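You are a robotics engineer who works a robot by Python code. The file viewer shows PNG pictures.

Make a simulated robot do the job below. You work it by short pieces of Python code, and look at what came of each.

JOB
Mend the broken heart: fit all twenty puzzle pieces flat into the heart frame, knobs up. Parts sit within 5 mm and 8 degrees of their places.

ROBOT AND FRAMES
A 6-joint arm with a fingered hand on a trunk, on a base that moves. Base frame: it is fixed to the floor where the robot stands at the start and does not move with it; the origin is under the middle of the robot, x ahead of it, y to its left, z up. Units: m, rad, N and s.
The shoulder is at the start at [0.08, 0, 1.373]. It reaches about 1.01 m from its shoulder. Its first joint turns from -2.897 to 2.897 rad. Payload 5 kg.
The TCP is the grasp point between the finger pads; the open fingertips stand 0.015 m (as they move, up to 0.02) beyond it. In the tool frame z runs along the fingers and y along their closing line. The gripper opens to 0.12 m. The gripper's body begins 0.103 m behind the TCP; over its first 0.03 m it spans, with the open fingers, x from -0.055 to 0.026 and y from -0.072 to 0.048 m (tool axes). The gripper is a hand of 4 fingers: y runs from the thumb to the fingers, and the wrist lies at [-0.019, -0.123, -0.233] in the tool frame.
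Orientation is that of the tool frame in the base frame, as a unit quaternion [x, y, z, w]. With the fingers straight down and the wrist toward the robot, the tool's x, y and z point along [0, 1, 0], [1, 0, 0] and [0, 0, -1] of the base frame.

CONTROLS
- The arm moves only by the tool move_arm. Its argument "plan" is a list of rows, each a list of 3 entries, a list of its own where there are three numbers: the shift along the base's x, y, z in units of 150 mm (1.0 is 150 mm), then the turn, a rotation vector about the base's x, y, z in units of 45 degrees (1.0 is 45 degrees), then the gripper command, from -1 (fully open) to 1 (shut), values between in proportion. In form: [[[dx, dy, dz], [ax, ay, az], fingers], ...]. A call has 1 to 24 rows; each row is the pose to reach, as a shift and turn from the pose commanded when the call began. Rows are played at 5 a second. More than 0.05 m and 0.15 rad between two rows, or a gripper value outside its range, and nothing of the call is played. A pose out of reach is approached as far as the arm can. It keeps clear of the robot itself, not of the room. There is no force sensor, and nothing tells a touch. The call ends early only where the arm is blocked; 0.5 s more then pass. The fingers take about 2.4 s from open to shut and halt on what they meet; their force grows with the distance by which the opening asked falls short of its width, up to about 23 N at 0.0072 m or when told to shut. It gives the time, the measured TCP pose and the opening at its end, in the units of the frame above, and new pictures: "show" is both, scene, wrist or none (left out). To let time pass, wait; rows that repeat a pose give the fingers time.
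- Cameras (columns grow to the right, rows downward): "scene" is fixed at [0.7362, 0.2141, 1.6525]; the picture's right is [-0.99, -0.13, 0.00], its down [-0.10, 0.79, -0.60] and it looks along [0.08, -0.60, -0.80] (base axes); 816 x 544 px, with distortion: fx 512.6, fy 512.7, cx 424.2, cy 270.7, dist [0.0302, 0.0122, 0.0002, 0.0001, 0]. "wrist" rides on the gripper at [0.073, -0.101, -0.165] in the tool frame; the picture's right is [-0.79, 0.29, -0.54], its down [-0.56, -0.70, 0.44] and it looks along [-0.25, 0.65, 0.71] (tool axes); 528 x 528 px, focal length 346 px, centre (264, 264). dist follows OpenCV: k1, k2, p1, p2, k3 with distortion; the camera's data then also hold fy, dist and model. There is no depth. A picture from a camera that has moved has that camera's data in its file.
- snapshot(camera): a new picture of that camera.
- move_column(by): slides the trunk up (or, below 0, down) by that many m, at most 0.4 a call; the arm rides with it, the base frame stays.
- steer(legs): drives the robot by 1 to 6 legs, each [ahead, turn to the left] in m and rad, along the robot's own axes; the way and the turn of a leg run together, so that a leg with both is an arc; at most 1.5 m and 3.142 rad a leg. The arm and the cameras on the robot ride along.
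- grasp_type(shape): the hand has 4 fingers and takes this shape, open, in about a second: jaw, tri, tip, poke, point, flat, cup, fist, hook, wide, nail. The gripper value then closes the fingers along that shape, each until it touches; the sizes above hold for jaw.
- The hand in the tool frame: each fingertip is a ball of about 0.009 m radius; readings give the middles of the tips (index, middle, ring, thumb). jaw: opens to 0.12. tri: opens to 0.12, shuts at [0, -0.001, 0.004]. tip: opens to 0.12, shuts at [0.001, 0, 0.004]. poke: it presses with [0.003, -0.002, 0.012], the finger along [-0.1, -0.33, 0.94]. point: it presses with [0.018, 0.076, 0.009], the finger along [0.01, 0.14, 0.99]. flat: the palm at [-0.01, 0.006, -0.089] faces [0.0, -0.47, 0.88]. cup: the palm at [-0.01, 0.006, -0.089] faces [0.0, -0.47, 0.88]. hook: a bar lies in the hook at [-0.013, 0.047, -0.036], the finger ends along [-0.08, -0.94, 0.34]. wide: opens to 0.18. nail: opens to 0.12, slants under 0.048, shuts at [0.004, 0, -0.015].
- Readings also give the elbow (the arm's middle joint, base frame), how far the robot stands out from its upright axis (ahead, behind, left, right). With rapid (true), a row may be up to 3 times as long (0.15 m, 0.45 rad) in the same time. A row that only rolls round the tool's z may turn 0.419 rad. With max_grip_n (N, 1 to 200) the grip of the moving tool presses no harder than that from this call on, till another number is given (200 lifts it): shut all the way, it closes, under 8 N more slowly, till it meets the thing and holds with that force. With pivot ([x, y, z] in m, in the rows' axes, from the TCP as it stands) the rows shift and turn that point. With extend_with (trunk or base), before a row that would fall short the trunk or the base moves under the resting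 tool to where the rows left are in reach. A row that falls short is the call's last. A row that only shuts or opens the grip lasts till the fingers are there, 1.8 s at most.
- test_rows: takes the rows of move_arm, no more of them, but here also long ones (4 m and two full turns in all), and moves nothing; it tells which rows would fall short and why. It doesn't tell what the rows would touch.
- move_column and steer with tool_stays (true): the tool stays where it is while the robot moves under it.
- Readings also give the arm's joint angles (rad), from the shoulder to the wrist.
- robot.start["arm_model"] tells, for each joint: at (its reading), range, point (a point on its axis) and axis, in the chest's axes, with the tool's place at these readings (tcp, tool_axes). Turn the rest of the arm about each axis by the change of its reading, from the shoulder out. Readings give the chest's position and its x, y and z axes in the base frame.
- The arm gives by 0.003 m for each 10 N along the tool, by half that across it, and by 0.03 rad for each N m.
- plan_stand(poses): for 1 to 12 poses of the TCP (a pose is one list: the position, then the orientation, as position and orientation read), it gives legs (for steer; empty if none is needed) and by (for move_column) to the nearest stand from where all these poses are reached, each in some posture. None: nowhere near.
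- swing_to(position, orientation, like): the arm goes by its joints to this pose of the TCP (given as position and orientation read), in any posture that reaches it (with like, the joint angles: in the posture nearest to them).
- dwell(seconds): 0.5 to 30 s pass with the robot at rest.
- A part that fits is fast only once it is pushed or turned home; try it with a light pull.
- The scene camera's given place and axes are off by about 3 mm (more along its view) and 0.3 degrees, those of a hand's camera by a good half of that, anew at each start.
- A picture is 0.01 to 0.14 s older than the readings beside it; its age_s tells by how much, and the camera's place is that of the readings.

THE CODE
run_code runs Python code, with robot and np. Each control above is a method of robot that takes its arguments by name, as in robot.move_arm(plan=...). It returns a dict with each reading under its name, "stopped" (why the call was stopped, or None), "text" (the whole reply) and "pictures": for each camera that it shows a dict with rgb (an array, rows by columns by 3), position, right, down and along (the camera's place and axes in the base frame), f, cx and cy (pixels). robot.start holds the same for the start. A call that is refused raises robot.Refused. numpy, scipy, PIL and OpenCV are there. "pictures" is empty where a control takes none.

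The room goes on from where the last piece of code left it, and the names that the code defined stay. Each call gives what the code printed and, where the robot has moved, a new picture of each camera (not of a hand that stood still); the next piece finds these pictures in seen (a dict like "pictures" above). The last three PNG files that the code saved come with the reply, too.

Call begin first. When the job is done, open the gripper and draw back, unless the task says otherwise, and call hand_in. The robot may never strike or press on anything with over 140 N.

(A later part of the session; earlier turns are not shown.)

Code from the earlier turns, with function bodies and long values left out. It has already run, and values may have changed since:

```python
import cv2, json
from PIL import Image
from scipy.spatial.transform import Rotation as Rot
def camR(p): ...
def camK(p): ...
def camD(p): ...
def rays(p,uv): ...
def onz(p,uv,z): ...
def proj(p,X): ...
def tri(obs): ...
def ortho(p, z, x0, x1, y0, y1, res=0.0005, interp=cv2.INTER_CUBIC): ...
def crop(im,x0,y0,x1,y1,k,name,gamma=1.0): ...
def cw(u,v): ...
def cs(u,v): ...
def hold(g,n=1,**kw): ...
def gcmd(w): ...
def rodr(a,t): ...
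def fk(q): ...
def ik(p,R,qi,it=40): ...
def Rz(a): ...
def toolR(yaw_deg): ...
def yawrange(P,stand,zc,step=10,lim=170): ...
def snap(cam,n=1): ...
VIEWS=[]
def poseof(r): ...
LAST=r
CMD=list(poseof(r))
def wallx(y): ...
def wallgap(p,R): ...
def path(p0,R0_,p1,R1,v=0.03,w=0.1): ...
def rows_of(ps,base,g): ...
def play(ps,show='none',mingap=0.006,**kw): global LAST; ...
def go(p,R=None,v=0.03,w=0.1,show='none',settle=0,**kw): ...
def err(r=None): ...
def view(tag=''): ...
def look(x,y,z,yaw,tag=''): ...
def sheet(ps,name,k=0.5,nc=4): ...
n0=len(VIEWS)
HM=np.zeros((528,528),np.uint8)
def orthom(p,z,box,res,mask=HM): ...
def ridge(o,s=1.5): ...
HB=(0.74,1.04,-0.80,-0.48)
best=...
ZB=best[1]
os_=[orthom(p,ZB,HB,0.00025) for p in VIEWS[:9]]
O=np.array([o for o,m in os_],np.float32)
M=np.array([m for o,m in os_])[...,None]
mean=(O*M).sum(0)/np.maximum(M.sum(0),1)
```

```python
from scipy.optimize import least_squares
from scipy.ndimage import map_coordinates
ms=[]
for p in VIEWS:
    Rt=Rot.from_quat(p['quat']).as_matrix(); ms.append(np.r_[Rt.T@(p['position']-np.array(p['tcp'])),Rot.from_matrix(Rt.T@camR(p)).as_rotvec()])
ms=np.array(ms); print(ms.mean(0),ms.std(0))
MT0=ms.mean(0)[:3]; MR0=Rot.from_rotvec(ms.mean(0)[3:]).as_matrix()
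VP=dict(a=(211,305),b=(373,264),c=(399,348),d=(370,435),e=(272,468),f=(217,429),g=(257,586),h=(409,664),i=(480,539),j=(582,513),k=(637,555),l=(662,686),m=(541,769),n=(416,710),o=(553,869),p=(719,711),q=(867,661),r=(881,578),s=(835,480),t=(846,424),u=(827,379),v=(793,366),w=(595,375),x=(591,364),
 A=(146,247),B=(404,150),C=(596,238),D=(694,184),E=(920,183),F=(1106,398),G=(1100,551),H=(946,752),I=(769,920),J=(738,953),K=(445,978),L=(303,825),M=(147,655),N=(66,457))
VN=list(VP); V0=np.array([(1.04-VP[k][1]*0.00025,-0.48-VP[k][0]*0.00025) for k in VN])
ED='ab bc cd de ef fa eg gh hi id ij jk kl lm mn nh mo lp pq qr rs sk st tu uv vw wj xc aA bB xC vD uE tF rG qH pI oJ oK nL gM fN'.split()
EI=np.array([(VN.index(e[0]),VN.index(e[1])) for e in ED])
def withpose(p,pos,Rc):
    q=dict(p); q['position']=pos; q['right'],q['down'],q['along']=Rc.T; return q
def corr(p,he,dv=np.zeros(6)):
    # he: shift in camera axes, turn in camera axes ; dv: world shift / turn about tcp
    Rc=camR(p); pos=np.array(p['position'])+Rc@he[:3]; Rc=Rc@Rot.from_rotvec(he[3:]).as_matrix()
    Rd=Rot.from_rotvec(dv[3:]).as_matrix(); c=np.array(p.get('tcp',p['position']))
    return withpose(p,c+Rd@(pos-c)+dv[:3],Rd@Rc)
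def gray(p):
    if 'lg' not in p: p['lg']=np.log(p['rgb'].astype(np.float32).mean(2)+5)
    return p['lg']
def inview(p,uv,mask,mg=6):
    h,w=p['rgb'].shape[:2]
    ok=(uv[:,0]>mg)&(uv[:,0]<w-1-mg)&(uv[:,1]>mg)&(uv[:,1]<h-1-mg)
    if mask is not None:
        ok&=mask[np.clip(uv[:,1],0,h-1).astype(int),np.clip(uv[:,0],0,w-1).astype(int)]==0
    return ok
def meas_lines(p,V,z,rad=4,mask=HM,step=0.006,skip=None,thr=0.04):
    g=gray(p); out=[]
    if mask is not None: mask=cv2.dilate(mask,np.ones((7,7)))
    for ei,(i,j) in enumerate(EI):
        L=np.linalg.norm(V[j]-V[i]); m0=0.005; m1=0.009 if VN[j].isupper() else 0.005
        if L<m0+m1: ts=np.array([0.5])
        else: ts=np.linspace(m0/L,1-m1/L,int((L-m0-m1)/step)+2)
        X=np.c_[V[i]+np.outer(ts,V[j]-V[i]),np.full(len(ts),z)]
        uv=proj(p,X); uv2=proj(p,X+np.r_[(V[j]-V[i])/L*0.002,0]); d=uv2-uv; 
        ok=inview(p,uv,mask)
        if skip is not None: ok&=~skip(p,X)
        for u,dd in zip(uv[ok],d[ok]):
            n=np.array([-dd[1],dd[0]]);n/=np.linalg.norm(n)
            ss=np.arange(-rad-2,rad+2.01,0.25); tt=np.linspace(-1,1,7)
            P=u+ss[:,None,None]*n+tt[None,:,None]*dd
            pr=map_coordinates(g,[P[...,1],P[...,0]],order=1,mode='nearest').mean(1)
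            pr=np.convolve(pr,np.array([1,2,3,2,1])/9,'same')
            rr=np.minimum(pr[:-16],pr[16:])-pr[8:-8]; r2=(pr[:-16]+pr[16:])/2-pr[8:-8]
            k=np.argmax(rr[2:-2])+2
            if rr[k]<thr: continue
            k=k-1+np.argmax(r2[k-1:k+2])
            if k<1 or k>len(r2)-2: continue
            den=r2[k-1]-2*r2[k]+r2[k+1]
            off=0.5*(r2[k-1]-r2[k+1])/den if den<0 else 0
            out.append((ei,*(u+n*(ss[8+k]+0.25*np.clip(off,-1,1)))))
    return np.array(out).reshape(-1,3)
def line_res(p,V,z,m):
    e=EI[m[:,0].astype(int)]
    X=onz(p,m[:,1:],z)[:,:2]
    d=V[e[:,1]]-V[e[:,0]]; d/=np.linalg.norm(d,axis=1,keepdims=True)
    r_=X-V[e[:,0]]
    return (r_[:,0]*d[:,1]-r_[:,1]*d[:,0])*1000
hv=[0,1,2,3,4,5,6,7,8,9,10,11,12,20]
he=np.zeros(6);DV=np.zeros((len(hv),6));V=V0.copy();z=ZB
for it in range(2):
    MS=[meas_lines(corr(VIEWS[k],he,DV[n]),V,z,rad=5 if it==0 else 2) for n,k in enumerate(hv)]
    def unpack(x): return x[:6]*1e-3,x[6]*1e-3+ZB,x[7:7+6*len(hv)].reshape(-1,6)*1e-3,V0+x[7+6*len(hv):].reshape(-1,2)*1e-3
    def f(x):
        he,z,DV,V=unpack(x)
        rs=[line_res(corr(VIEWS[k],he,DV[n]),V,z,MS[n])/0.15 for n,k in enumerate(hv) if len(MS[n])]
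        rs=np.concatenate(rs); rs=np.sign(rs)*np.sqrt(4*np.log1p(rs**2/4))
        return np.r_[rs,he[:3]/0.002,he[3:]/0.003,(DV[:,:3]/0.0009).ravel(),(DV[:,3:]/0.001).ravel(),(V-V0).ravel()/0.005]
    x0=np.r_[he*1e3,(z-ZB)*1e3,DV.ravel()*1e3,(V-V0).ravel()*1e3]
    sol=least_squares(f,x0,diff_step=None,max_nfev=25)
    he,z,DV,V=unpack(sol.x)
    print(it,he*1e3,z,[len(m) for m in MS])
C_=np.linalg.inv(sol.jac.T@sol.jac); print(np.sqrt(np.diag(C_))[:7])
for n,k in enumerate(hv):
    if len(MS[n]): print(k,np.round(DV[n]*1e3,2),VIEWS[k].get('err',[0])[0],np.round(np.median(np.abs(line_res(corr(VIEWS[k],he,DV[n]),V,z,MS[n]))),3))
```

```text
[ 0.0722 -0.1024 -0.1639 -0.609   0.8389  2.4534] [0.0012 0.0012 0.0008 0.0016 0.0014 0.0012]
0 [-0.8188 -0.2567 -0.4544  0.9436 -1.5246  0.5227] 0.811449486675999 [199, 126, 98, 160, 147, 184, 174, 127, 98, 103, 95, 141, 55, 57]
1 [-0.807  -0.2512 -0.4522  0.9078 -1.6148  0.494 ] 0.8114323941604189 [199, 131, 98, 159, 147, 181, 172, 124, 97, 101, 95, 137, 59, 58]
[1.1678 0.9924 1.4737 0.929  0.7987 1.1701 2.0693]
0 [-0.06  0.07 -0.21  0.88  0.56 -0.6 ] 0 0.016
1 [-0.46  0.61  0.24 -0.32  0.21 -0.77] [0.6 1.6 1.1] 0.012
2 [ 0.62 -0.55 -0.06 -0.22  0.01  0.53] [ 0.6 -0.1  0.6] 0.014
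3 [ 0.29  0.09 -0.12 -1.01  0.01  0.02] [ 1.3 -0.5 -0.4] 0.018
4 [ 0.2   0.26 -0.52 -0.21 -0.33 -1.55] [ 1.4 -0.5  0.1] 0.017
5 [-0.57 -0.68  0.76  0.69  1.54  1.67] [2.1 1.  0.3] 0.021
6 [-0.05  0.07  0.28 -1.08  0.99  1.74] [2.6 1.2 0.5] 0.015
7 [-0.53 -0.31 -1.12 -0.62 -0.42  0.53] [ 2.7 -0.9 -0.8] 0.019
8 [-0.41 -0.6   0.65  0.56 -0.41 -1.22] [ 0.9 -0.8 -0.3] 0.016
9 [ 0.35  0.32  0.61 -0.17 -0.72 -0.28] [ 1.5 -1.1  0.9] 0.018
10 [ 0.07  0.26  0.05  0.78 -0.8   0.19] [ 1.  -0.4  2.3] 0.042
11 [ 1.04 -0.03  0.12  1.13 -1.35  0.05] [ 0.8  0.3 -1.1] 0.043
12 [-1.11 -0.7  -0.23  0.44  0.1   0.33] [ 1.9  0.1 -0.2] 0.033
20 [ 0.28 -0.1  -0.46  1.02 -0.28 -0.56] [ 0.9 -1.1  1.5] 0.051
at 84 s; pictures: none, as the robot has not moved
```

```python
cm=[(0.88,-0.70,0.90,0),(0.94,-0.72,0.90,0),(0.94,-0.72,0.90,-35),(0.94,-0.62,0.90,0),(0.94,-0.62,0.90,-50),(0.86,-0.62,0.90,-50),(0.84,-0.66,0.90,0),(0.86,-0.62,0.90,45),(0.92,-0.54,0.90,45),
(0.95,-0.48,0.90,0),(0.86,-0.46,0.90,0),(0.86,-0.34,0.90,0),(0.96,-0.36,0.90,0),(0.96,-0.24,0.90,0),(0.86,-0.22,0.90,0),(0.86,-0.10,0.90,0),(0.97,-0.12,0.90,0),(0.97,-0.10,0.90,50),(0.90,-0.22,0.90,40),(0.96,-0.25,0.90,-45),(0.96,-0.45,0.90,-45)]
for p,c in zip(VIEWS,cm): p['cmd']=(np.array(c[:3]),toolR(c[3]))
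FIT=[corr(VIEWS[k],he,DV[n]) for n,k in enumerate(hv)]
def src(p,kind):
    if kind=='cmd': return p['cmd']
    if kind=='read': return np.array(p['tcp']),Rot.from_quat(p['quat']).as_matrix()
    if kind=='cam':
        Rt=camR(p)@MR0.T; return np.array(p['position'])-Rt@MT0,Rt
c0=np.array([0.9,-0.64,0.81])
for kind in ('cmd','read','cam'):
    def f(x,raw=False):
        mt=MT0+x[:3]*1e-3; mr=MR0@Rot.from_rotvec(x[3:6]*1e-3).as_matrix(); Rw=Rot.from_rotvec(x[9:12]*1e-3).as_matrix()
        out=[]
        for p in FIT:
            Rc=Rw@camR(p); pc=c0+Rw@(p['position']-c0)*(1+x[12]*1e-3)+x[6:9]*1e-3
            Rt=Rc@mr.T; pt=pc-Rt@mt; a,b=src(p,kind)
            out.append(np.r_[(pt-a)*1e3,Rot.from_matrix(Rt@b.T).as_rotvec()*1e3])
        out=np.array(out)
        if raw: return out
        return np.r_[(out/np.array([.6,.6,.6,1.2,1.2,1.2])).ravel(),(mt-np.array([0.073,-0.101,-0.165]))/0.002,x[3:6]/3]
    so=least_squares(f,np.zeros(13)); o=f(so.x,True)
    print(kind,np.round(so.x,2),o.std(0)); 
    if kind=='cmd': print(np.round(o,2))
```

```text
cmd [ 2.71  0.75 -1.08  0.94 -3.75 -0.05 -0.21  2.49 -0.2   1.28  1.67 -0.03  1.63] [0.5151 0.3474 0.4883 1.7401 1.4363 2.2998]
[[-0.75  0.37  0.56  2.29 -0.52 -3.24]
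 [ 0.08  0.12  0.43  2.89  0.28 -2.97]
 [-0.1  -0.38 -0.22 -1.85  1.18  0.11]
 [ 0.4  -0.27 -0.24 -3.09 -0.58  1.2 ]
 [ 0.05 -0.03  0.21 -0.68 -1.23 -2.79]
 [ 0.53  0.22  0.03 -0.36 -1.64 -2.03]
 [ 0.09  0.66  0.2  -1.54  0.02 -0.63]
 [ 0.21  0.09 -0.58 -0.91 -2.25  0.66]
 [-0.24 -0.76 -0.2  -0.73 -2.55  0.31]
 [ 0.51 -0.01  0.25  1.57  1.75  2.66]
 [ 0.13  0.28  1.13  0.83  1.34  3.01]
 [-0.99  0.05 -0.28  2.06  1.41  3.09]
 [ 0.85  0.07 -0.76  1.66  2.    3.14]
 [-0.78 -0.41 -0.53 -1.18  0.4  -2.21]]
read [ 2.83  1.34 -1.24  0.01 -1.68 -0.08  1.46  2.49  1.56 -0.69  1.08 -0.2  -1.79] [0.5567 0.6379 0.7094 1.1973 0.7699 1.0119]
cam [ 0.03  0.05 -1.11 -0.06  0.03  0.04  0.03  0.01  1.11 -0.01  0.02 -0.07 -0.01] [0.0129 0.0187 0.0013 0.0113 0.0054 0.0001]
at 84 s; pictures: none, as the robot has not moved
```

```python
HE=he.copy(); ZB=z; VB=V.copy()
dvs={k:DV[n] for n,k in enumerate(hv)}
CV=[corr(p,HE,dvs.get(k,np.zeros(6))) for k,p in enumerate(VIEWS)]
PB=(0.75,1.07,-0.48,0.02)
pv=list(range(9,21))
def chroma(o):
    o=o.astype(np.float32)+4; return np.log(o[...,2]/o[...,1])   # blue over green: wood is low
for zz in np.arange(0.802,0.822,0.002):
    os_=[orthom(CV[k],zz,PB,0.001) for k in pv]
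    O=np.array([chroma(o) for o,m in os_]); M=np.array([m for o,m in os_])
    mean=(O*M).sum(0)/np.maximum(M.sum(0),1); print(round(zz,3),(((O-mean)**2)*M).sum()/M.sum())
os_=[orthom(CV[k],0.811,PB,0.000333) for k in pv]
O=np.array([o for o,m in os_],np.float32); M=np.array([m for o,m in os_])[...,None]
mean=(O*M).sum(0)/np.maximum(M.sum(0),1)
Image.fromarray(mean.astype(np.uint8)).save('a.png')
crop(VIEWS[13]['rgb'],0,200,264,464,4,'b.png')
```

```text
0.802 0.009937120273447732
0.804 0.009098084919857837
0.806 0.008304248724783574
0.808 0.008516092313205706
0.81 0.009468851027220126
0.812 0.010904191945893595
0.814 0.012505083009948272
0.816 0.014307099567741666
0.818 0.016206619065911056
0.82 0.017951090068929237
at 84 s; pictures: a.png, b.png
```

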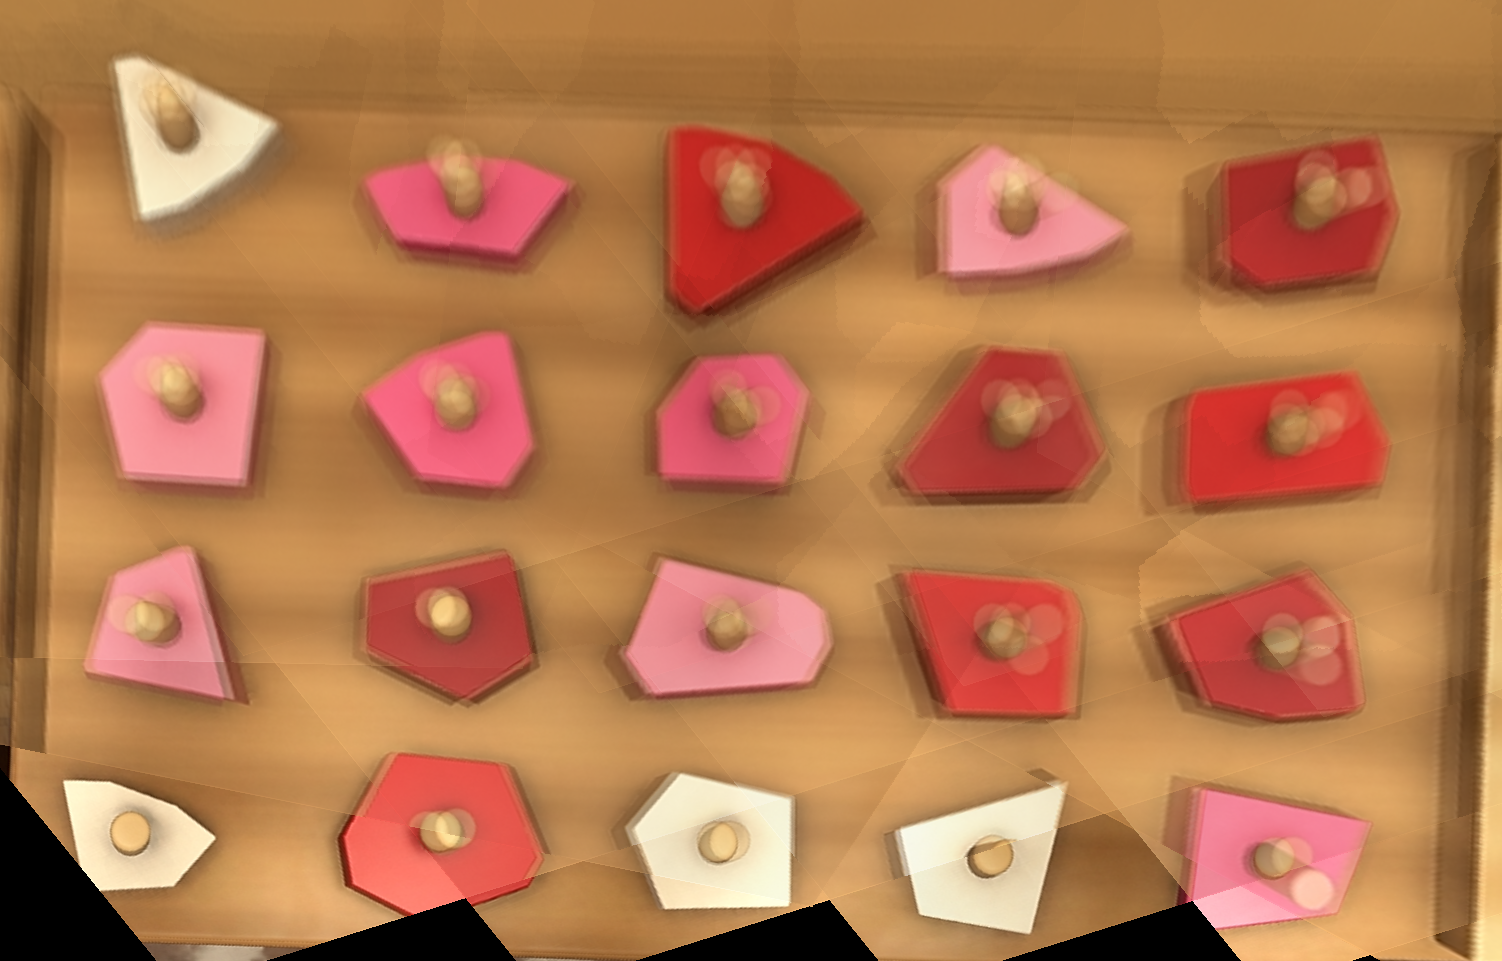

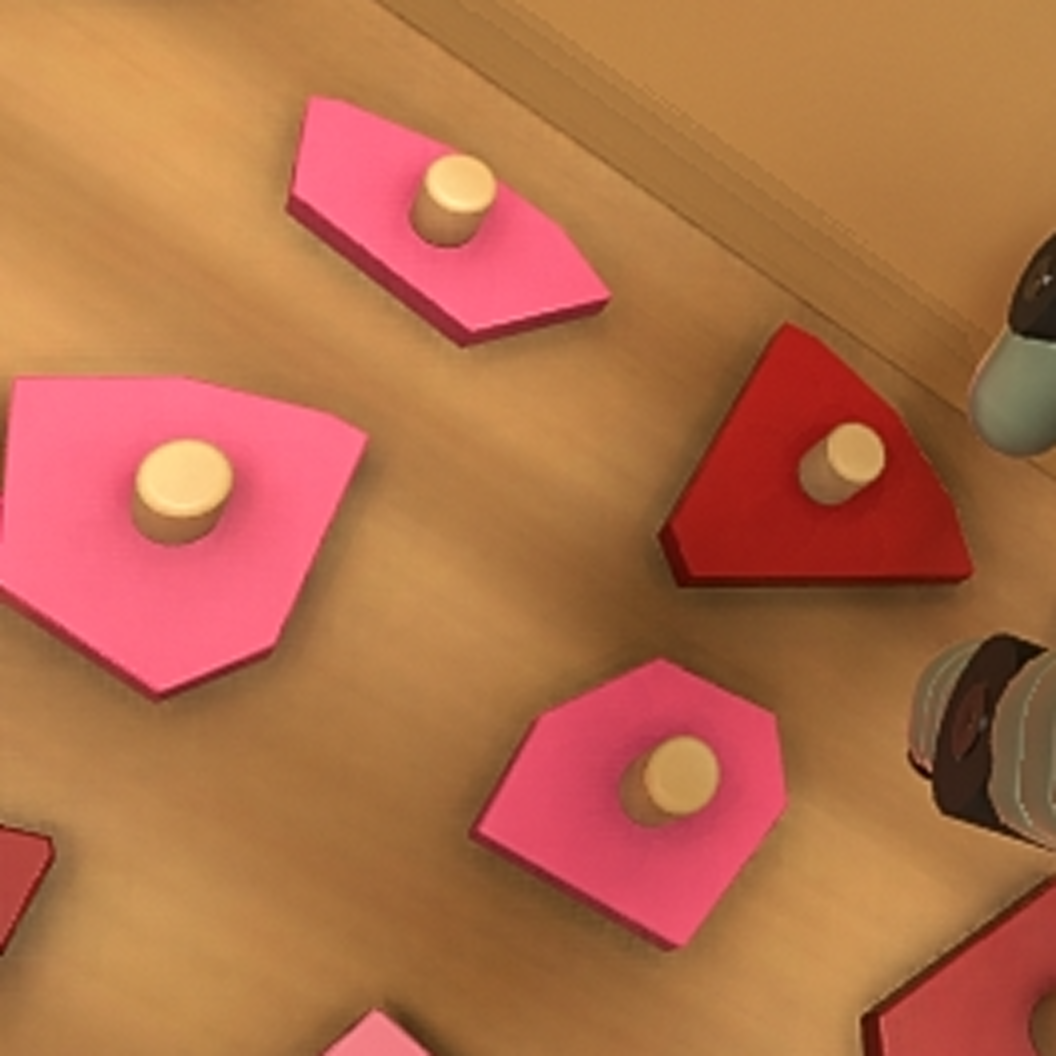

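```python
PP=dict(
A0=[(114,60),(138,57),(276,124),(252,155),(204,198),(142,217)],
A1=[(364,183),(385,173),(450,156),(520,161),(572,184),(517,252),(399,239)],
A2=[(672,130),(695,127),(770,140),(835,182),(862,213),(700,310),(672,285)],
A3=[(942,185),(990,146),(1127,229),(1095,248),(1030,270),(944,272)],
A4=[(1226,165),(1378,138),(1394,210),(1375,272),(1268,285),(1226,255)],
B0=[(148,324),(265,330),(247,483),(122,477),(101,378)],
B1=[(363,398),(415,352),(478,333),(508,333),(533,445),(505,485),(419,477)],
B2=[(698,356),(778,356),(807,392),(783,481),(660,477),(660,405)],
B3=[(987,348),(1058,351),(1102,455),(1070,488),(918,491),(901,468)],
B4=[(1193,392),(1355,373),(1388,440),(1375,482),(1192,501),(1182,450)],
C0=[(116,577),(160,553),(190,547),(233,697),(86,668)],
C1=[(367,579),(508,551),(532,655),(468,699),(366,645)],
C2=[(661,559),(800,592),(823,609),(830,645),(812,682),(650,695),(625,650)],
C3=[(906,572),(1050,580),(1075,600),(1078,650),(1070,712),(952,712)],
C4=[(1168,620),(1308,570),(1348,618),(1362,702),(1335,713),(1280,716),(1208,700)],
D0=[(64,781),(112,782),(175,803),(214,837),(175,885),(85,890)],
D1=[(398,754),(507,765),(540,852),(528,880),(420,920),(347,882),(343,826)],
D2=[(680,773),(794,797),(790,906),(664,908),(632,830)],
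D3=[(899,830),(1063,783),(1032,932),(920,914)],
D4=[(1198,788),(1370,822),(1338,912),(1210,930),(1185,900)])
PN=list(PP)
PW={k:np.array([(1.07-v*0.000333,0.02-u*0.000333) for u,v in P]) for k,P in PP.items()}
def hp(u,v): return np.array([1.04-v*0.00025,-0.48-u*0.00025])
sh=(VB-V0).mean(0); print(sh)
CEL={1:['a','b','B',(335,147),(240,175),(160,225),'A'],2:['b','c','x','C',(520,182),(425,148),'B'],3:['A',(100,302),(68,390),'N','f','a'],4:list('afedcb'),5:list('cdijwx'),
6:['N',(67,495),(93,585),'M','g','e','f'],7:list('eghid'),8:list('MLnhg'),9:list('ihnmlkj'),10:list('LKomn'),11:['K',(528,1072),(566,1094),(606,1075),'J','o'],12:list('moJIpl'),13:list('pIHq'),14:list('klpqrs'),
15:['q','H',(1028,680),(1080,612),'G','r'],16:['r','G',(1108,520),(1110,415),'F','t','s'],17:list('wjkstuv'),18:['C','x','w','v','D',(672,188)],19:['D','v','u','E',(860,160),(765,160)],20:['E','u','t','F',(1082,330),(1030,245),(955,190)]}
def area(P): return 0.5*np.sum(P[:,0]*np.roll(P[:,1],-1)-P[:,1]*np.roll(P[:,0],-1))
def ccw(P): return P if area(P)>0 else P[::-1]
def cent(P):
    Q=np.roll(P,-1,0); c=P[:,0]*Q[:,1]-P[:,1]*Q[:,0]; return ((P+Q)*c[:,None]).sum(0)/(3*c.sum())
def R2(a): return np.array([[np.cos(a),-np.sin(a)],[np.sin(a),np.cos(a)]])
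CW={k:ccw(np.array([VB[VN.index(e)] if isinstance(e,str) else hp(*e)+sh for e in L])) for k,L in CEL.items()}
PW={k:ccw(P) for k,P in PW.items()}
th=np.radians(np.arange(360)); DIRS=np.c_[np.cos(th),np.sin(th)]
def radial(P):
    P=P-cent(P); Q=np.roll(P,-1,0); e=Q-P
    den=DIRS[:,None,0]*e[None,:,1]-DIRS[:,None,1]*e[None,:,0]
    with np.errstate(all='ignore'):
        t=(P[:,0]*e[:,1]-P[:,1]*e[:,0])[None]/den
        u=(P[None,:,0]*DIRS[:,None,1]-P[None,:,1]*DIRS[:,None,0])/den
    t[(u<-1e-9)|(u>1+1e-9)|(t<0)|~np.isfinite(t)]=np.inf
    return t.min(1)
rc={k:radial(P) for k,P in CW.items()}
cost=np.zeros((20,20));ang=np.zeros((20,20))
for i,k in enumerate(PN):
    rp=radial(PW[k]); RR=np.array([np.roll(rp,a) for a in range(360)])
    for j in range(20):
        d=np.sqrt(((rc[j+1]-RR-0.0015)**2).mean(1))*1000; cost[i,j]=d.min(); ang[i,j]=(d.argmin()+180)%360-180
from scipy.optimize import linear_sum_assignment
ri,ci=linear_sum_assignment(cost)
MATCH={}
for i,j in zip(ri,ci):
    MATCH[PN[i]]=(j+1,ang[i,j]); o=np.argsort(cost[i])
    print(PN[i],j+1,ang[i,j],round(cost[i,j],2),'next',o[1]+1,round(cost[i,o[1]],2),'gap',round((rc[j+1]-radial(PW[PN[i]])).mean()*1000,2),np.round(cent(PW[PN[i]]),3),np.round(cent(CW[j+1]),3))
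```

```text
[0.0003 0.0011]
A0 19 145.0 0.76 next 15 2.66 gap 0.95 [ 1.025 -0.04 ] [ 0.979 -0.682]
A1 1 21.0 1.4 next 15 3.96 gap 0.18 [ 1.003 -0.136] [ 0.984 -0.549]
A2 20 -26.0 0.67 next 12 3.18 gap 1.01 [ 1.    -0.227] [ 0.959 -0.719]
A3 15 39.0 0.83 next 19 2.82 gap 0.83 [ 0.997 -0.318] [ 0.881 -0.722]
A4 14 11.0 0.48 next 10 2.35 gap 1.28 [ 0.999 -0.416] [ 0.89  -0.669]
B0 10 -130.0 1.61 next 9 2.48 gap 0.02 [ 0.936 -0.042] [ 0.831 -0.589]
B1 6 88.0 1.49 next 10 2.12 gap 0.05 [ 0.933 -0.132] [ 0.908 -0.521]
B2 4 -163.0 1.34 next 6 2.08 gap 0.26 [ 0.93  -0.223] [ 0.949 -0.554]
B3 12 102.0 0.48 next 20 2.9 gap 1.17 [ 0.927 -0.315] [ 0.835 -0.644]
B4 16 -180.0 0.68 next 17 2.88 gap 1.24 [ 0.924 -0.407] [ 0.919 -0.723]
C0 18 13.0 0.92 next 19 1.99 gap 0.76 [ 0.861 -0.034] [ 0.967 -0.648]
C1 5 -16.0 0.76 next 2 2.29 gap 0.86 [ 0.863 -0.13 ] [ 0.932 -0.601]
C2 17 16.0 0.9 next 16 2.88 gap 0.65 [ 0.859 -0.221] [ 0.928 -0.655]
C3 11 -135.0 1.47 next 10 2.25 gap 0.19 [ 0.856 -0.313] [ 0.795 -0.625]
C4 2 155.0 0.88 next 11 2.71 gap 0.72 [ 0.854 -0.404] [ 0.974 -0.599]
D0 3 90.0 1.16 next 18 3.11 gap 0.37 [ 0.791 -0.024] [ 0.949 -0.515]
D1 9 -138.0 1.23 next 14 3.65 gap 0.67 [ 0.792 -0.126] [ 0.88  -0.614]
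D2 7 -30.0 0.94 next 14 2.31 gap 0.6 [ 0.789 -0.219] [ 0.904 -0.569]
D3 13 -154.0 0.47 next 6 2.61 gap 1.39 [ 0.783 -0.308] [ 0.847 -0.684]
D4 8 143.0 1.74 next 14 2.35 gap -0.2 [ 0.783 -0.402] [ 0.867 -0.551]
at 84 s; pictures: none, as the robot has not moved
```

```python
def look(x,y,z,yaw,tag=''):
    go([x,y,z],yaw,settle=3); e=err(); p=view(tag); p['err']=e; p['yaw']=yaw; p['cmd']=(CMD[0].copy(),CMD[1].copy())
    return p
n0=len(VIEWS)
for a in [(0.86,-0.42,0.90,-40),(0.80,-0.49,0.89,0),(0.80,-0.37,0.89,0),(0.86,-0.28,0.90,-35),(0.80,-0.22,0.89,0),(0.80,-0.11,0.89,0),(0.86,-0.06,0.89,45),(0.92,-0.12,0.89,70),(0.96,-0.20,0.88,70),(0.94,-0.32,0.88,70),(0.85,-0.33,0.89,50),(0.99,-0.06,0.90,-40)]:
    p=look(*a,tag='pcs'); print(a,p['err'],LAST['joint angles'],LAST['stands out'],round(wallgap(*CMD),3),round(wallx(a[1])-LAST['stands out'][0]-0.351,3))
sheet(VIEWS[n0:],'a.png',0.7,4)
```

```text
(0.86, -0.42, 0.9, -40) (array([0.9, 0.4, 0.3]), array([ 0.1 , -0.21,  0.31])) [-0.066, -0.033, 0.0, 2.231, -0.424, -1.681, 0.59] [0.569, 0.296, 0.338, 0.338] 0.143 0.138
(0.8, -0.49, 0.89, 0) (array([0.5, 0. , 1. ]), array([ 0.24, -0.08, -0.16])) [0.49, -0.147, 0.0, 2.314, 0.295, -1.581, -0.405] [0.523, 0.296, 0.338, 0.338] 0.187 0.181
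(0.8, -0.37, 0.89, 0) (array([ 1. , -0.6,  0.8]), array([ 0.08, -0.08, -0.16])) [0.049, -0.237, 0.0, 2.389, 0.035, -1.506, -0.045] [0.521, 0.296, 0.338, 0.338] 0.191 0.187
(0.86, -0.28, 0.9, -35) (array([2.3, 0.9, 0.8]), array([-0.2 , -0.11,  0.18])) [-0.45, 0.031, 0.0, 2.155, -0.565, -1.789, 0.806] [0.569, 0.296, 0.338, 0.338] 0.146 0.142
(0.8, -0.22, 0.89, 0) (array([1. , 1.6, 0.6]), array([0.08, 0.08, 0.24])) [-0.511, -0.15, 0.0, 2.314, -0.29, -1.576, 0.408] [0.519, 0.296, 0.338, 0.338] 0.196 0.195
(0.8, -0.11, 0.89, 0) (array([ 0.8,  0.8, -0.1]), array([0.08, 0.08, 0.24])) [-0.791, 0.009, 0.0, 2.15, -0.436, -1.655, 0.628] [0.518, 0.296, 0.357, 0.338] 0.2 0.199
(0.86, -0.06, 0.89, 45) (array([0.7, 0.1, 0.1]), array([-0.21,  0.09,  0.08])) [-0.552, 0.169, 0.0, 1.955, 0.145, -1.496, -0.209] [0.575, 0.296, 0.376, 0.338] 0.143 0.144
(0.92, -0.12, 0.89, 70) (array([ 1.3, -0.5,  1.5]), array([-0.04, -0.23, -0.15])) [-0.286, 0.319, 0.0, 1.737, 0.51, -1.628, -0.801] [0.633, 0.296, 0.338, 0.338] 0.083 0.084
(0.96, -0.2, 0.88, 70) (array([ 1.2, -0.3,  1.7]), array([-0.02, -0.11, -0.28])) [-0.113, 0.368, 0.0, 1.632, 0.574, -1.658, -0.962] [0.674, 0.296, 0.338, 0.338] 0.041 0.04
(0.94, -0.32, 0.88, 70) (array([1. , 0.1, 1.4]), array([ 0.09, -0.13, -0.28])) [0.129, 0.323, 0.0, 1.7, 0.651, -1.805, -1.131] [0.655, 0.296, 0.338, 0.338] 0.057 0.055
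(0.85, -0.33, 0.89, 50) (array([ 0.7, -0.2,  0.4]), array([ 0.11, -0.04,  0.12])) [0.166, 0.044, 0.0, 2.114, 0.562, -1.763, -0.827] [0.569, 0.296, 0.338, 0.338] 0.144 0.141
(0.99, -0.06, 0.9, -40) (array([ 1.3, -1.1,  1.1]), array([-0.15,  0.31, -0.1 ])) [-0.707, 0.586, 0.0, 1.328, -0.644, -1.744, 1.223] [0.695, 0.296, 0.471, 0.338] 0.025 0.024
at 108 s; pictures: scene, wrist, a.png
```

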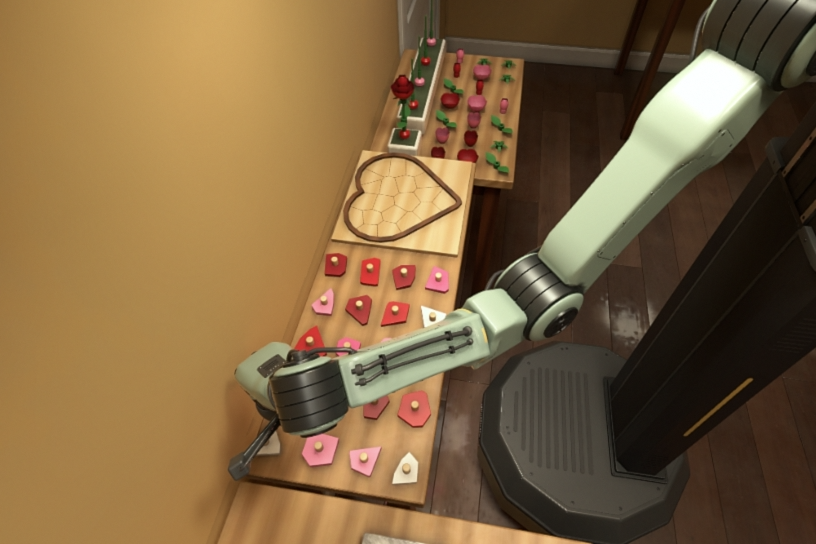

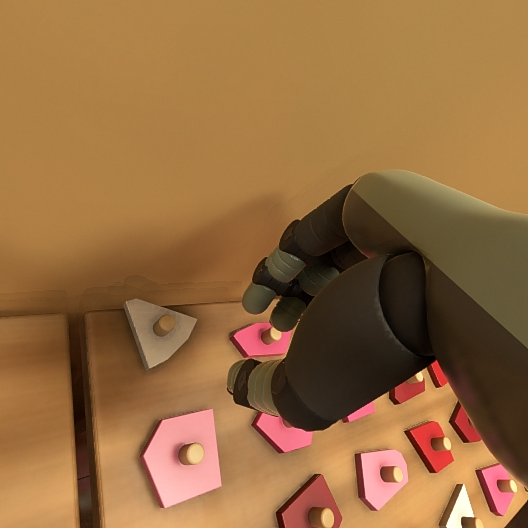

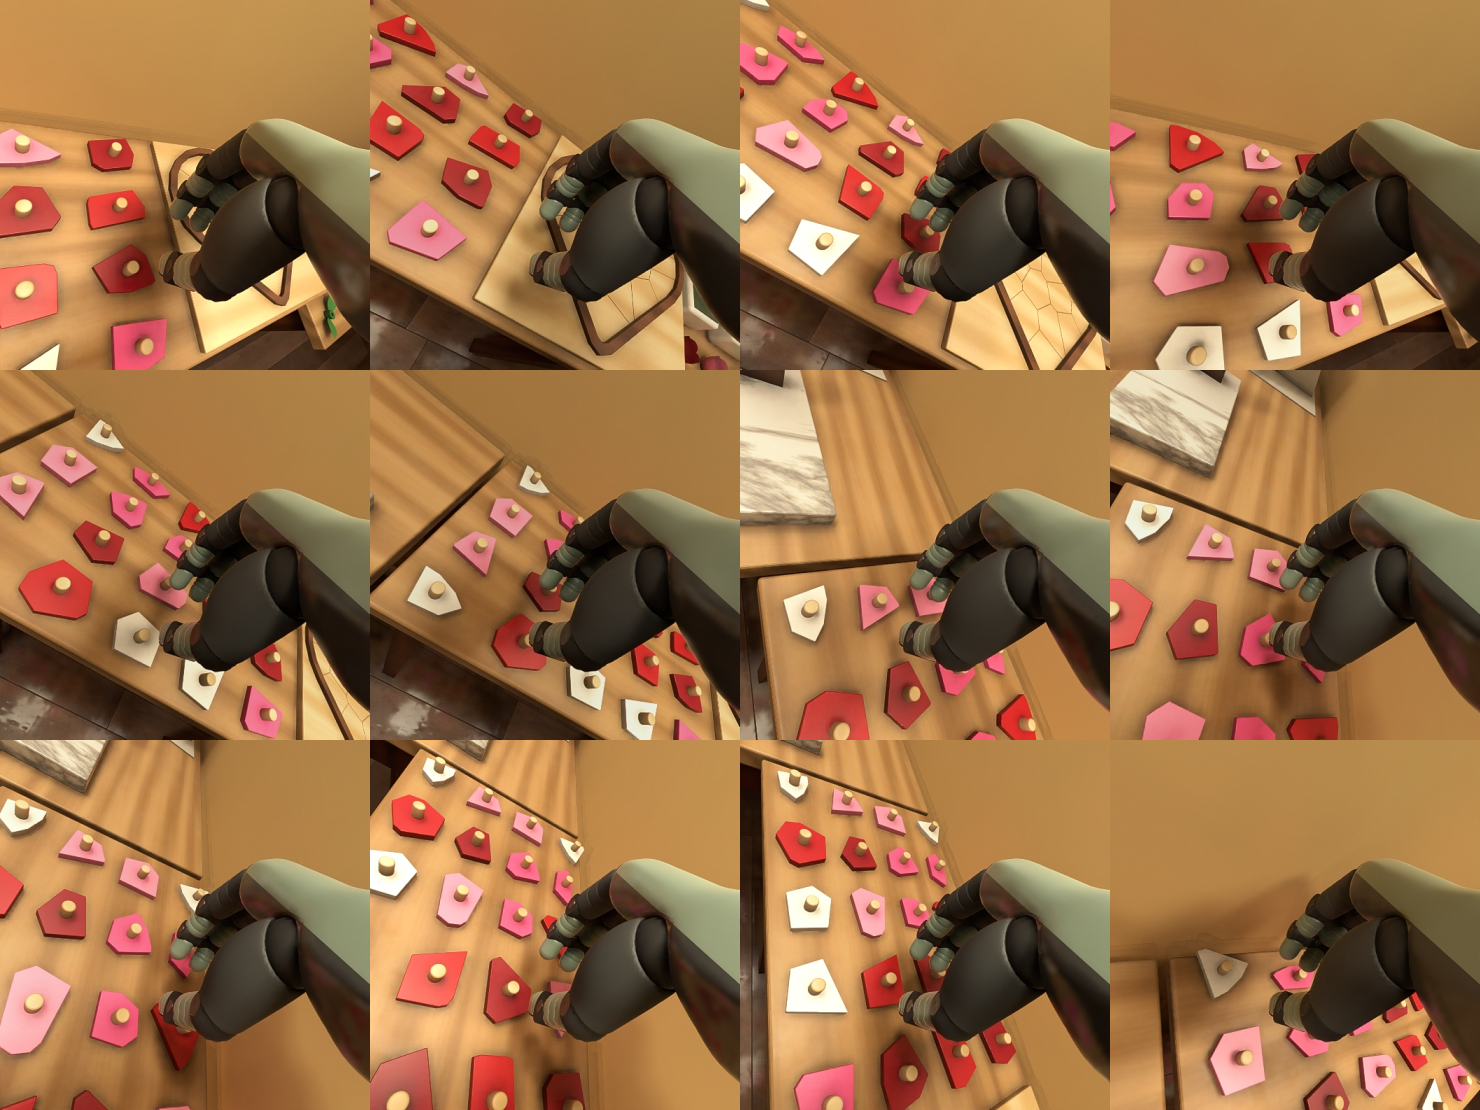

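```python
go([0.86,-0.2,0.92],0)
def inset(P,d):
    d=np.broadcast_to(d,len(P)); e=np.roll(P,-1,0)-P; e/=np.linalg.norm(e,axis=1,keepdims=True); n=np.c_[e[:,1],-e[:,0]]
    c=(n*P).sum(1)-d
    return np.array([np.linalg.solve(np.array([n[i-1],n[i]]),[c[i-1],c[i]]) if abs(np.cross(n[i-1],n[i]))>0.02 else P[i]-n[i]*d[i] for i in range(len(P))])
def rgbf(p):
    if 'rf' not in p: p['rf']=[np.sqrt(p['rgb'][...,c].astype(np.float32)+4) for c in range(3)]
    return p['rf']
def edge_search(p,uv,dirs,nout,rad,mode='max'):
    # uv Nx2, dirs = along-edge vector (px), nout = unit outward normal in picture
    ss=np.arange(-rad-1,rad+1.01,0.25); tt=np.linspace(-1,1,5)
    P=uv[:,None,None,:]+ss[None,:,None,None]*nout[:,None,None,:]+tt[None,None,:,None]*dirs[:,None,None,:]
    pr=np.stack([map_coordinates(c,[P[...,1],P[...,0]],order=1,mode='nearest').mean(2) for c in rgbf(p)],-1)
    g=np.linalg.norm(pr[:,4:]-pr[:,:-4],axis=-1); g=(g[:,2:]+2*g[:,1:-1]+g[:,:-2])/4; s2=ss[3:-3]
    k=np.argmax(g[:,1:-1],1)+1; I=np.arange(len(k))
    a,b,c=g[I,k-1],g[I,k],g[I,k+1]; den=a-2*b+c
    off=np.where(den<0,0.5*(a-c)/np.minimum(den,-1e-9),0); ok=(b>=a)&(b>=c)&(b>0.7)
    return uv+nout*(s2[k]+0.25*off)[:,None],ok,b
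KR=0.007;KH=0.016;TH=0.006
def knob_occl(p,X,kc,ztop,mg=0.002):
    # is the ray from X to the camera blocked by a knob standing at kc (xy) up to ztop
    d=np.array(p['position'])-X; t1=np.clip((ztop-X[:,2])/d[:,2],0,None); a=X[:,:2]; b=d[:,:2]*t1[:,None]
    t=np.clip(((kc-a)*b).sum(1)/np.maximum((b*b).sum(1),1e-12),0,1)
    return np.linalg.norm(a+b*t[:,None]-kc,axis=1)<KR+mg
def meas_poly(p,P3,kc=None,rad=3,mask=HM,step=0.004,m0=0.0025,occl=None):
    n=len(P3); Xs=[];Ds=[];Ns=[];Es=[]
    for i in range(n):
        a,b=P3[i],P3[(i+1)%n]; L=np.linalg.norm(b-a)
        if L<0.004: continue
        ts=np.array([0.5]) if L<2*m0+0.002 else np.linspace(m0/L,1-m0/L,int((L-2*m0)/step)+2)
        e=(b-a)/L; Xs.append(a+np.outer(ts,b-a)); Ds.append(np.tile(e,(len(ts),1))); Ns.append(np.tile([e[1],-e[0],0],(len(ts),1))); Es+= [i]*len(ts)
    X=np.vstack(Xs);D=np.vstack(Ds);N=np.vstack(Ns);E=np.array(Es)
    if (((X-p['position'])@camR(p))[:,2]<0.05).any(): return np.zeros((0,5))
    uv=proj(p,X); d=proj(p,X+D*0.0012)-uv; nn=np.c_[-d[:,1],d[:,0]]; nn/=np.linalg.norm(nn,axis=1,keepdims=True)
    nn*=np.sign(((proj(p,X+N*0.001)-uv)*nn).sum(1))[:,None]
    side=((proj(p,X-[0,0,TH])-uv)*nn).sum(1)   # >0: side face visible, px wide
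    ok=inview(p,uv,mask)&((side<0.2)|(side>3.0))
    if kc is not None: ok&=~knob_occl(p,X,kc,P3[:,2].mean()+KH)
    if occl is not None: ok&=~occl(p,X)
    if not ok.any(): return np.zeros((0,5))
    uv,d,nn,E,side=uv[ok],d[ok],nn[ok],E[ok],side[ok]
    m,ok,b=edge_search(p,uv,d,nn,rad)
    return np.c_[E,m,side,b][ok]
def poly_res(p,P,z,m):
    i=m[:,0].astype(int); X=onz(p,m[:,1:3],z)[:,:2]; e=np.roll(P,-1,0)-P; e/=np.linalg.norm(e,axis=1,keepdims=True)
    r_=X-P[i]; return (r_[:,0]*e[i,1]-r_[:,1]*e[i,0])*1000   # + = outside
def draw(p,polys,k=2,pts=None,col=(0,255,255)):
    im=cv2.resize(p['rgb'],None,fx=k,fy=k,interpolation=cv2.INTER_CUBIC).copy()
    for P in polys:
        if (((P-p['position'])@camR(p))[:,2]<0.05).any(): continue
        uv=(proj(p,P)+0.5)*k-0.5; cv2.polylines(im,[np.round(uv*16).astype(np.int32)],True,col,1,cv2.LINE_AA,4)
    if pts is not None:
        for u in pts: cv2.circle(im,tuple(np.round(((np.array(u)+0.5)*k-0.5)*16).astype(int).tolist()),24,(0,0,255),-1,cv2.LINE_AA,4)
    return im
def z3(P,z): return np.c_[P,np.full(len(P),z)]
ZP=0.8095
PIECE={}
for k in PN:
    c,a=MATCH[k]; Q=inset(CW[c],0.0008); PIECE[k]=(Q-cent(Q))@R2(np.radians(-a)).T+cent(PW[k])
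CV=[corr(p,HE,dvs.get(k,np.zeros(6))) for k,p in enumerate(VIEWS)]
ims=[]
for vi in (13,24):
    p=CV[vi]; ms=[meas_poly(p,z3(PIECE[k],ZP),cent(PIECE[k])) for k in PN]
    ims.append(draw(p,[z3(PIECE[k],ZP) for k in PN],2,np.vstack(ms)[:,1:3]))
Image.fromarray(ims[0]).save('a.png');Image.fromarray(ims[1]).save('b.png')
```

```text
at 110 s; pictures: scene, wrist, a.png, b.png
```

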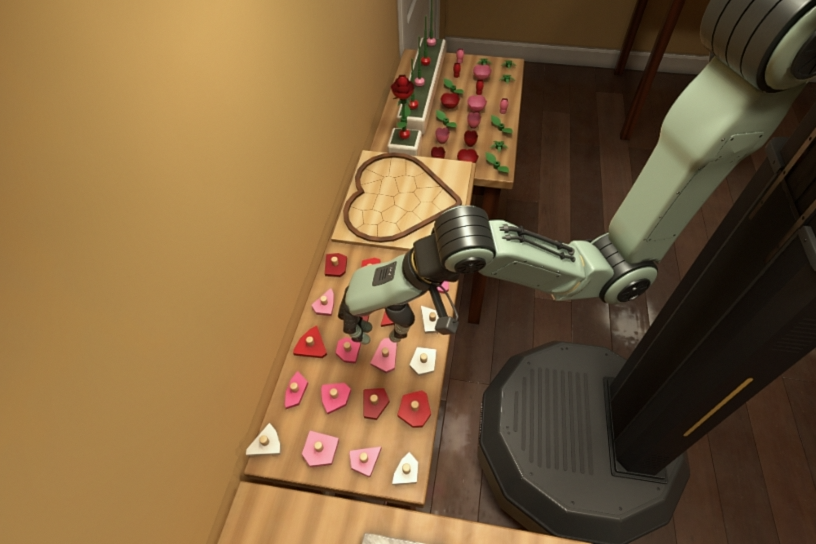

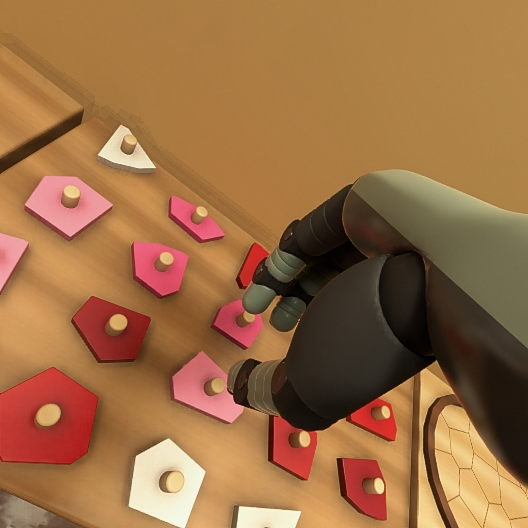

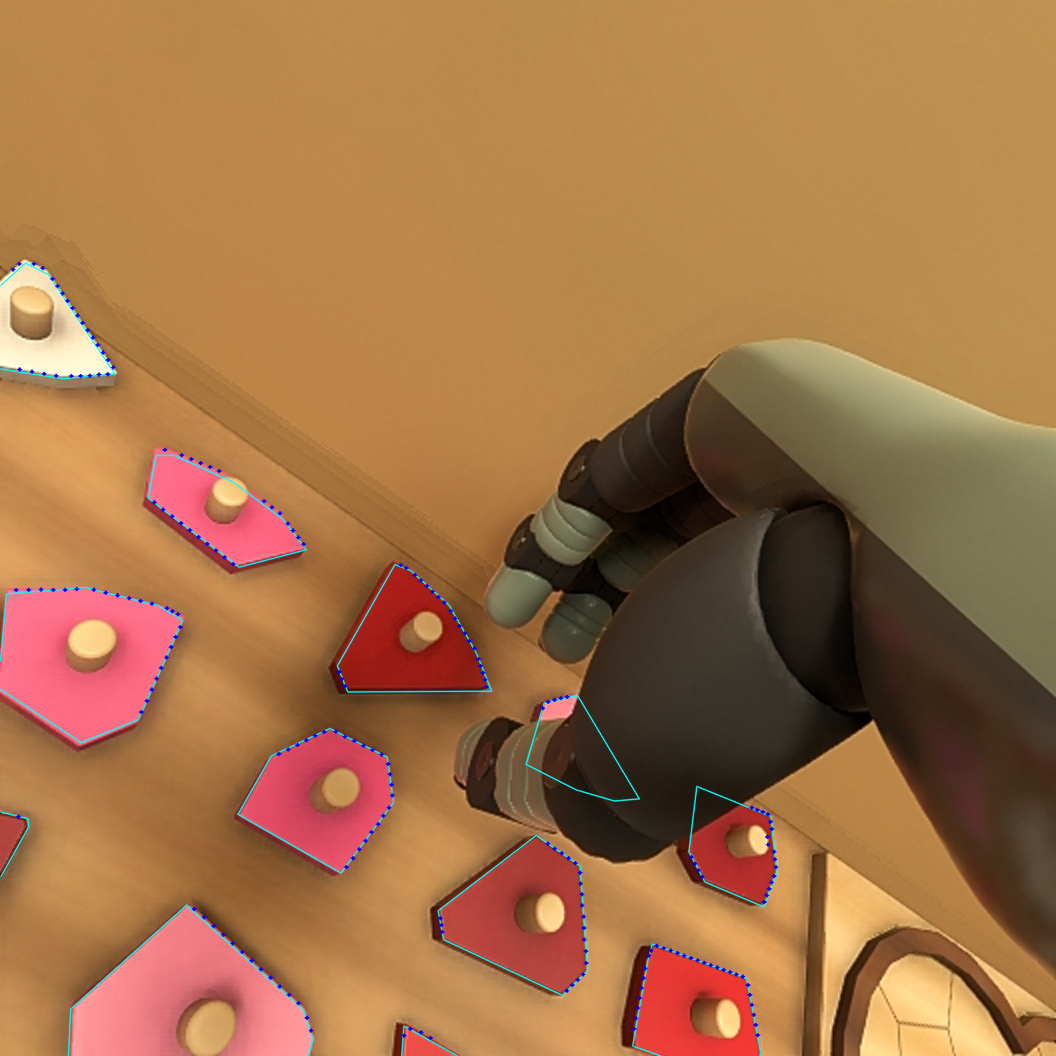

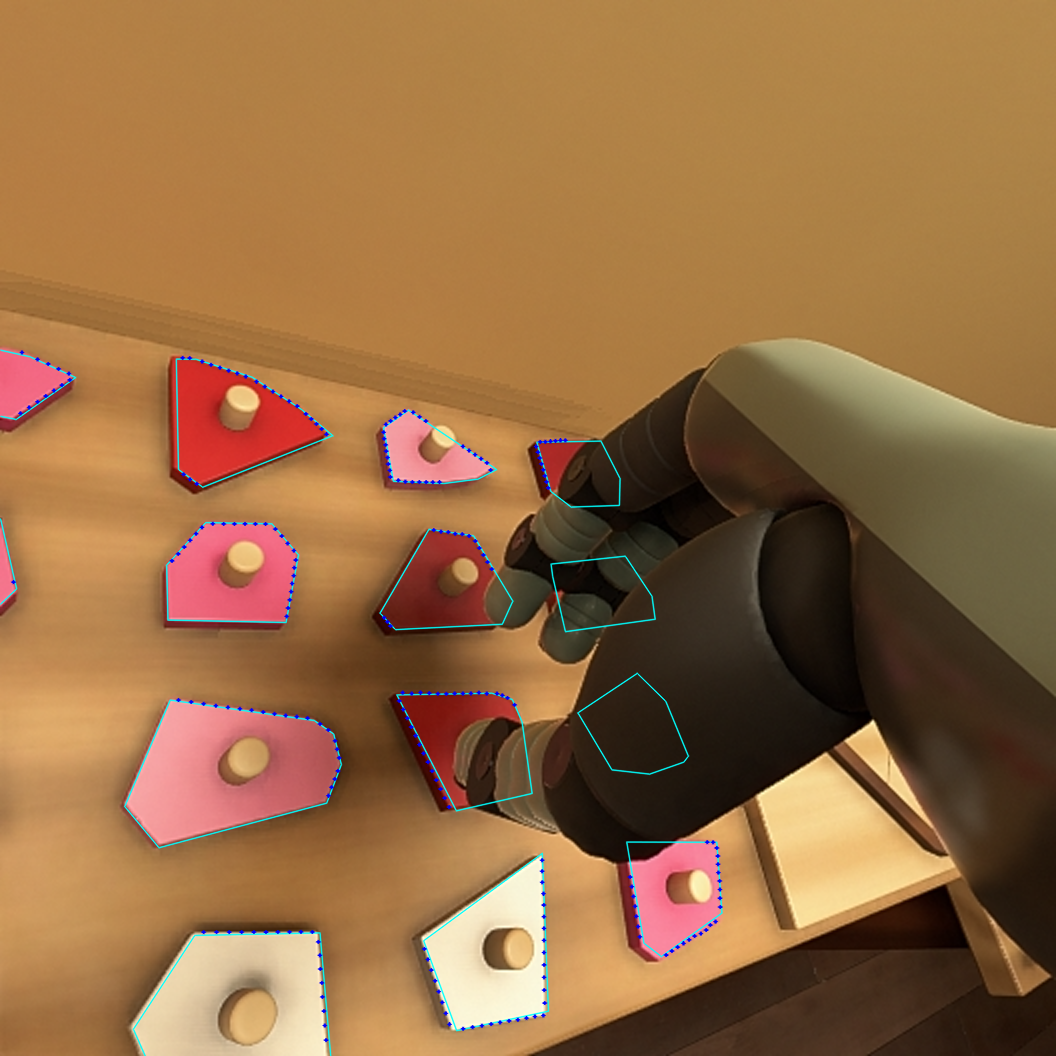

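```python
import scipy.sparse as sp
from scipy.sparse.linalg import spsolve
MTn=np.array([0.0725,-0.101,-0.165])
def cam_from_tool(p,pt,Rt,mt,mr): 
    q=withpose(p,pt+Rt@mt,Rt@mr); q['tp']=pt; q['tR']=Rt; return q
NV=len(VIEWS)
for p in VIEWS: gray(p); rgbf(p)
def srcs(p):
    Rt=camR(p)@MR0.T
    return [(np.array(p['position'])-Rt@MTn,Rt),(np.array(p['tcp']),Rot.from_quat(p['quat']).as_matrix()),p['cmd']]
SR=[srcs(p) for p in VIEWS]
st=dict(mt=MTn+MR0@HE[:3],mr=MR0@Rot.from_rotvec(HE[3:]).as_matrix(),zb=ZB,zp=ZP,V=VB.copy(),P={k:PIECE[k].copy() for k in PN},T=[(a[0][0].copy(),a[0][1].copy()) for a in SR],off=np.zeros((3,3)))
def camv(st,i): return cam_from_tool(VIEWS[i],*st['T'][i],st['mt'],st['mr'])
def measure(st,rad):
    out=[]
    for i in range(NV):
        p=camv(st,i)
        ml=meas_lines(p,st['V'],st['zb'],rad=max(rad,2)) if (i in hv or i in (22,23)) else np.zeros((0,3))
        mp={}
        for k in PN:
            if np.linalg.norm(cent(st['P'][k])-p['position'][:2])>0.33: continue
            m=meas_poly(p,z3(st['P'][k],st['zp']),cent(st['P'][k]),rad=rad)
            if len(m): mp[k]=m
        out.append((ml,mp))
    return out
offs={};n=8+9
offs['V']=n;n+=2*len(VN)
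for k in PN: offs[k]=n;n+=2*len(PIECE[k])
offs['T']=n;n+=6*NV;NP=n
def dline(X,A,B):
    e=B-A;L=np.linalg.norm(e,axis=1,keepdims=True);e=e/L;nn=np.c_[e[:,1],-e[:,0]]
    t=((X-A)*e).sum(1)/L[:,0]; return ((X-A)*nn).sum(1),nn,t
def gn(st,MS,sig=0.12):
    H=np.zeros((NP,NP));g=np.zeros(NP);allr=[]
    def add(idx,J,r_,w):
        H[np.ix_(idx,idx)]+=J.T@(J*w[:,None]); g[idx]+=J.T@(w*r_)
    for i,(ml,mp) in enumerate(MS):
        p=camv(st,i);pt,Rt=st['T'][i];Rc=camR(p);o=p['position']
        items=[]
        if len(ml): e=EI[ml[:,0].astype(int)]; items.append((ml[:,1:3],st['zb'],6,st['V'],e[:,0],e[:,1],offs['V'],1.0))
        for k,m in mp.items():
            a=m[:,0].astype(int); items.append((m[:,1:3],st['zp'],7,st['P'][k],a,(a+1)%len(st['P'][k]),offs[k],2.0))
        for uv,z,zi,P,a,b,of,sf in items:
            X=onz(p,uv,z); r_,nn,t=dline(X[:,:2],P[a],P[b]); d=X-o
            n3=np.c_[nn,-(nn*d[:,:2]).sum(1)/d[:,2]]   # moving the ray by delta changes r by n3.delta
            J=np.zeros((len(r_),13+2*len(P)))
            J[:,0:3]=n3@Rt; J[:,3:6]=np.cross(d,n3)@Rc; J[:,6]=-n3[:,2]
            J[:,7:10]=n3; J[:,10:13]=np.cross(X-pt,n3); I=np.arange(len(r_))
            for c in range(2):
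                J[I,13+2*a+c]-=nn[:,c]*(1-t); J[I,13+2*b+c]-=nn[:,c]*t
            s_=sig*sf*1e-3*np.linalg.norm(d,axis=1)/0.28*np.linalg.norm(n3,axis=1)
            w=1/s_**2/(1+(r_/s_)**2)
            add(np.r_[np.arange(6),zi,offs['T']+6*i+np.arange(6),of+np.arange(2*len(P))],J,r_,w); allr.append(r_)
        for si,(sp_,sr_) in enumerate([(0.0006,0.001),(0.0007,0.001),(0.0005,0.0022)]):
            a,b=SR[i][si]; r_=np.r_[pt-a-st['off'][si],Rot.from_matrix(Rt@b.T).as_rotvec()]
            J=np.zeros((6,9));J[:,:6]=np.eye(6);J[:3,6:]=-np.eye(3)
            add(np.r_[offs['T']+6*i+np.arange(6),8+3*si+np.arange(3)],J,r_,np.r_[[sp_**-2]*3,[sr_**-2]*3])
    add(np.arange(6),np.eye(6),np.r_[st['mt']-MTn,Rot.from_matrix(MR0.T@st['mr']).as_rotvec()],np.r_[[0.0015**-2]*3,[0.003**-2]*3])
    add(8+np.arange(9),np.eye(9),st['off'].ravel(),np.r_[[0.00001**-2]*3,[0.002**-2]*6])
    idx=np.arange(17,offs['T']); H[idx,idx]+=0.001**-2
    dx=-np.linalg.solve(H,g)
    st['mt']=st['mt']+dx[:3]; st['mr']=st['mr']@Rot.from_rotvec(dx[3:6]).as_matrix(); st['zb']+=dx[6]; st['zp']+=dx[7]; st['off']+=dx[8:17].reshape(3,3)
    st['V']+=dx[offs['V']:offs['V']+2*len(VN)].reshape(-1,2)
    for k in PN: st['P'][k]+=dx[offs[k]:offs[k]+st['P'][k].size].reshape(-1,2)
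    for i in range(NV):
        d=dx[offs['T']+6*i:offs['T']+6*i+6]; st['T'][i]=(st['T'][i][0]+d[:3],Rot.from_rotvec(d[3:]).as_matrix()@st['T'][i][1])
    return np.median(np.abs(np.concatenate(allr)))*1000,H
for rad,sig in ((4,0.6),(3,0.3),(2,0.15),(1.5,0.08),(1.5,0.06)):
    MS=measure(st,rad)
    for it in range(4): m,H=gn(st,MS,sig)
    print(rad,round(m,3),st['zb'],st['zp'],(st['mt']-MTn)*1e3,Rot.from_matrix(MR0.T@st['mr']).as_rotvec()*1e3)
print(np.sqrt(np.diag(np.linalg.inv(H))[:8])*1e3, st['off']*1e3)
for si in range(3):
    d=np.array([np.r_[st['T'][i][0]-SR[i][si][0],Rot.from_matrix(st['T'][i][1]@SR[i][si][1].T).as_rotvec()] for i in range(NV)])*1e3; print(si,d.mean(0),d.std(0))
```

```text
4 0.107 0.8113739604192282 0.8076010876889455 [ 1.4107 -0.533   0.1024] [ 1.3076 -3.0995  0.5439]
3 0.079 0.8113819093714603 0.807674691986976 [ 1.6109 -0.5238  0.1524] [ 1.588  -2.4751  0.6124]
2 0.07 0.811377981408265 0.8076654683482852 [ 1.7206 -0.4812  0.176 ] [ 1.6043 -2.2447  0.3978]
1.5 0.062 0.8114092373496534 0.8076664534432669 [ 1.7736 -0.4691  0.1769] [ 1.6441 -2.1574  0.1885]
1.5 0.059 0.8114299798281707 0.8076706339533926 [ 1.7955 -0.4725  0.1748] [ 1.6794 -2.1285  0.0949]
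[0.0945 0.0956 1.4968 0.1962 0.1834 0.2085 1.5023 1.5021] [[-0.     -0.      0.    ]
 [-1.5027 -0.6672 -1.144 ]
 [-0.226  -0.6593 -0.5079]]
0 [-0.0028 -0.0013  0.0045  0.0401  0.1005 -0.1471] [0.6828 0.5908 0.6075 0.7684 0.915  0.9438]
1 [-1.5083 -0.6697 -1.1483  0.229  -0.2204 -0.0625] [0.628  0.5363 0.6477 0.955  1.0596 0.8777]
2 [-0.2265 -0.6606 -0.5089  0.4209 -0.4257  1.0306] [0.4862 0.533  0.5039 2.0162 1.6718 3.0604]
at 110 s; pictures: none, as the robot has not moved
```

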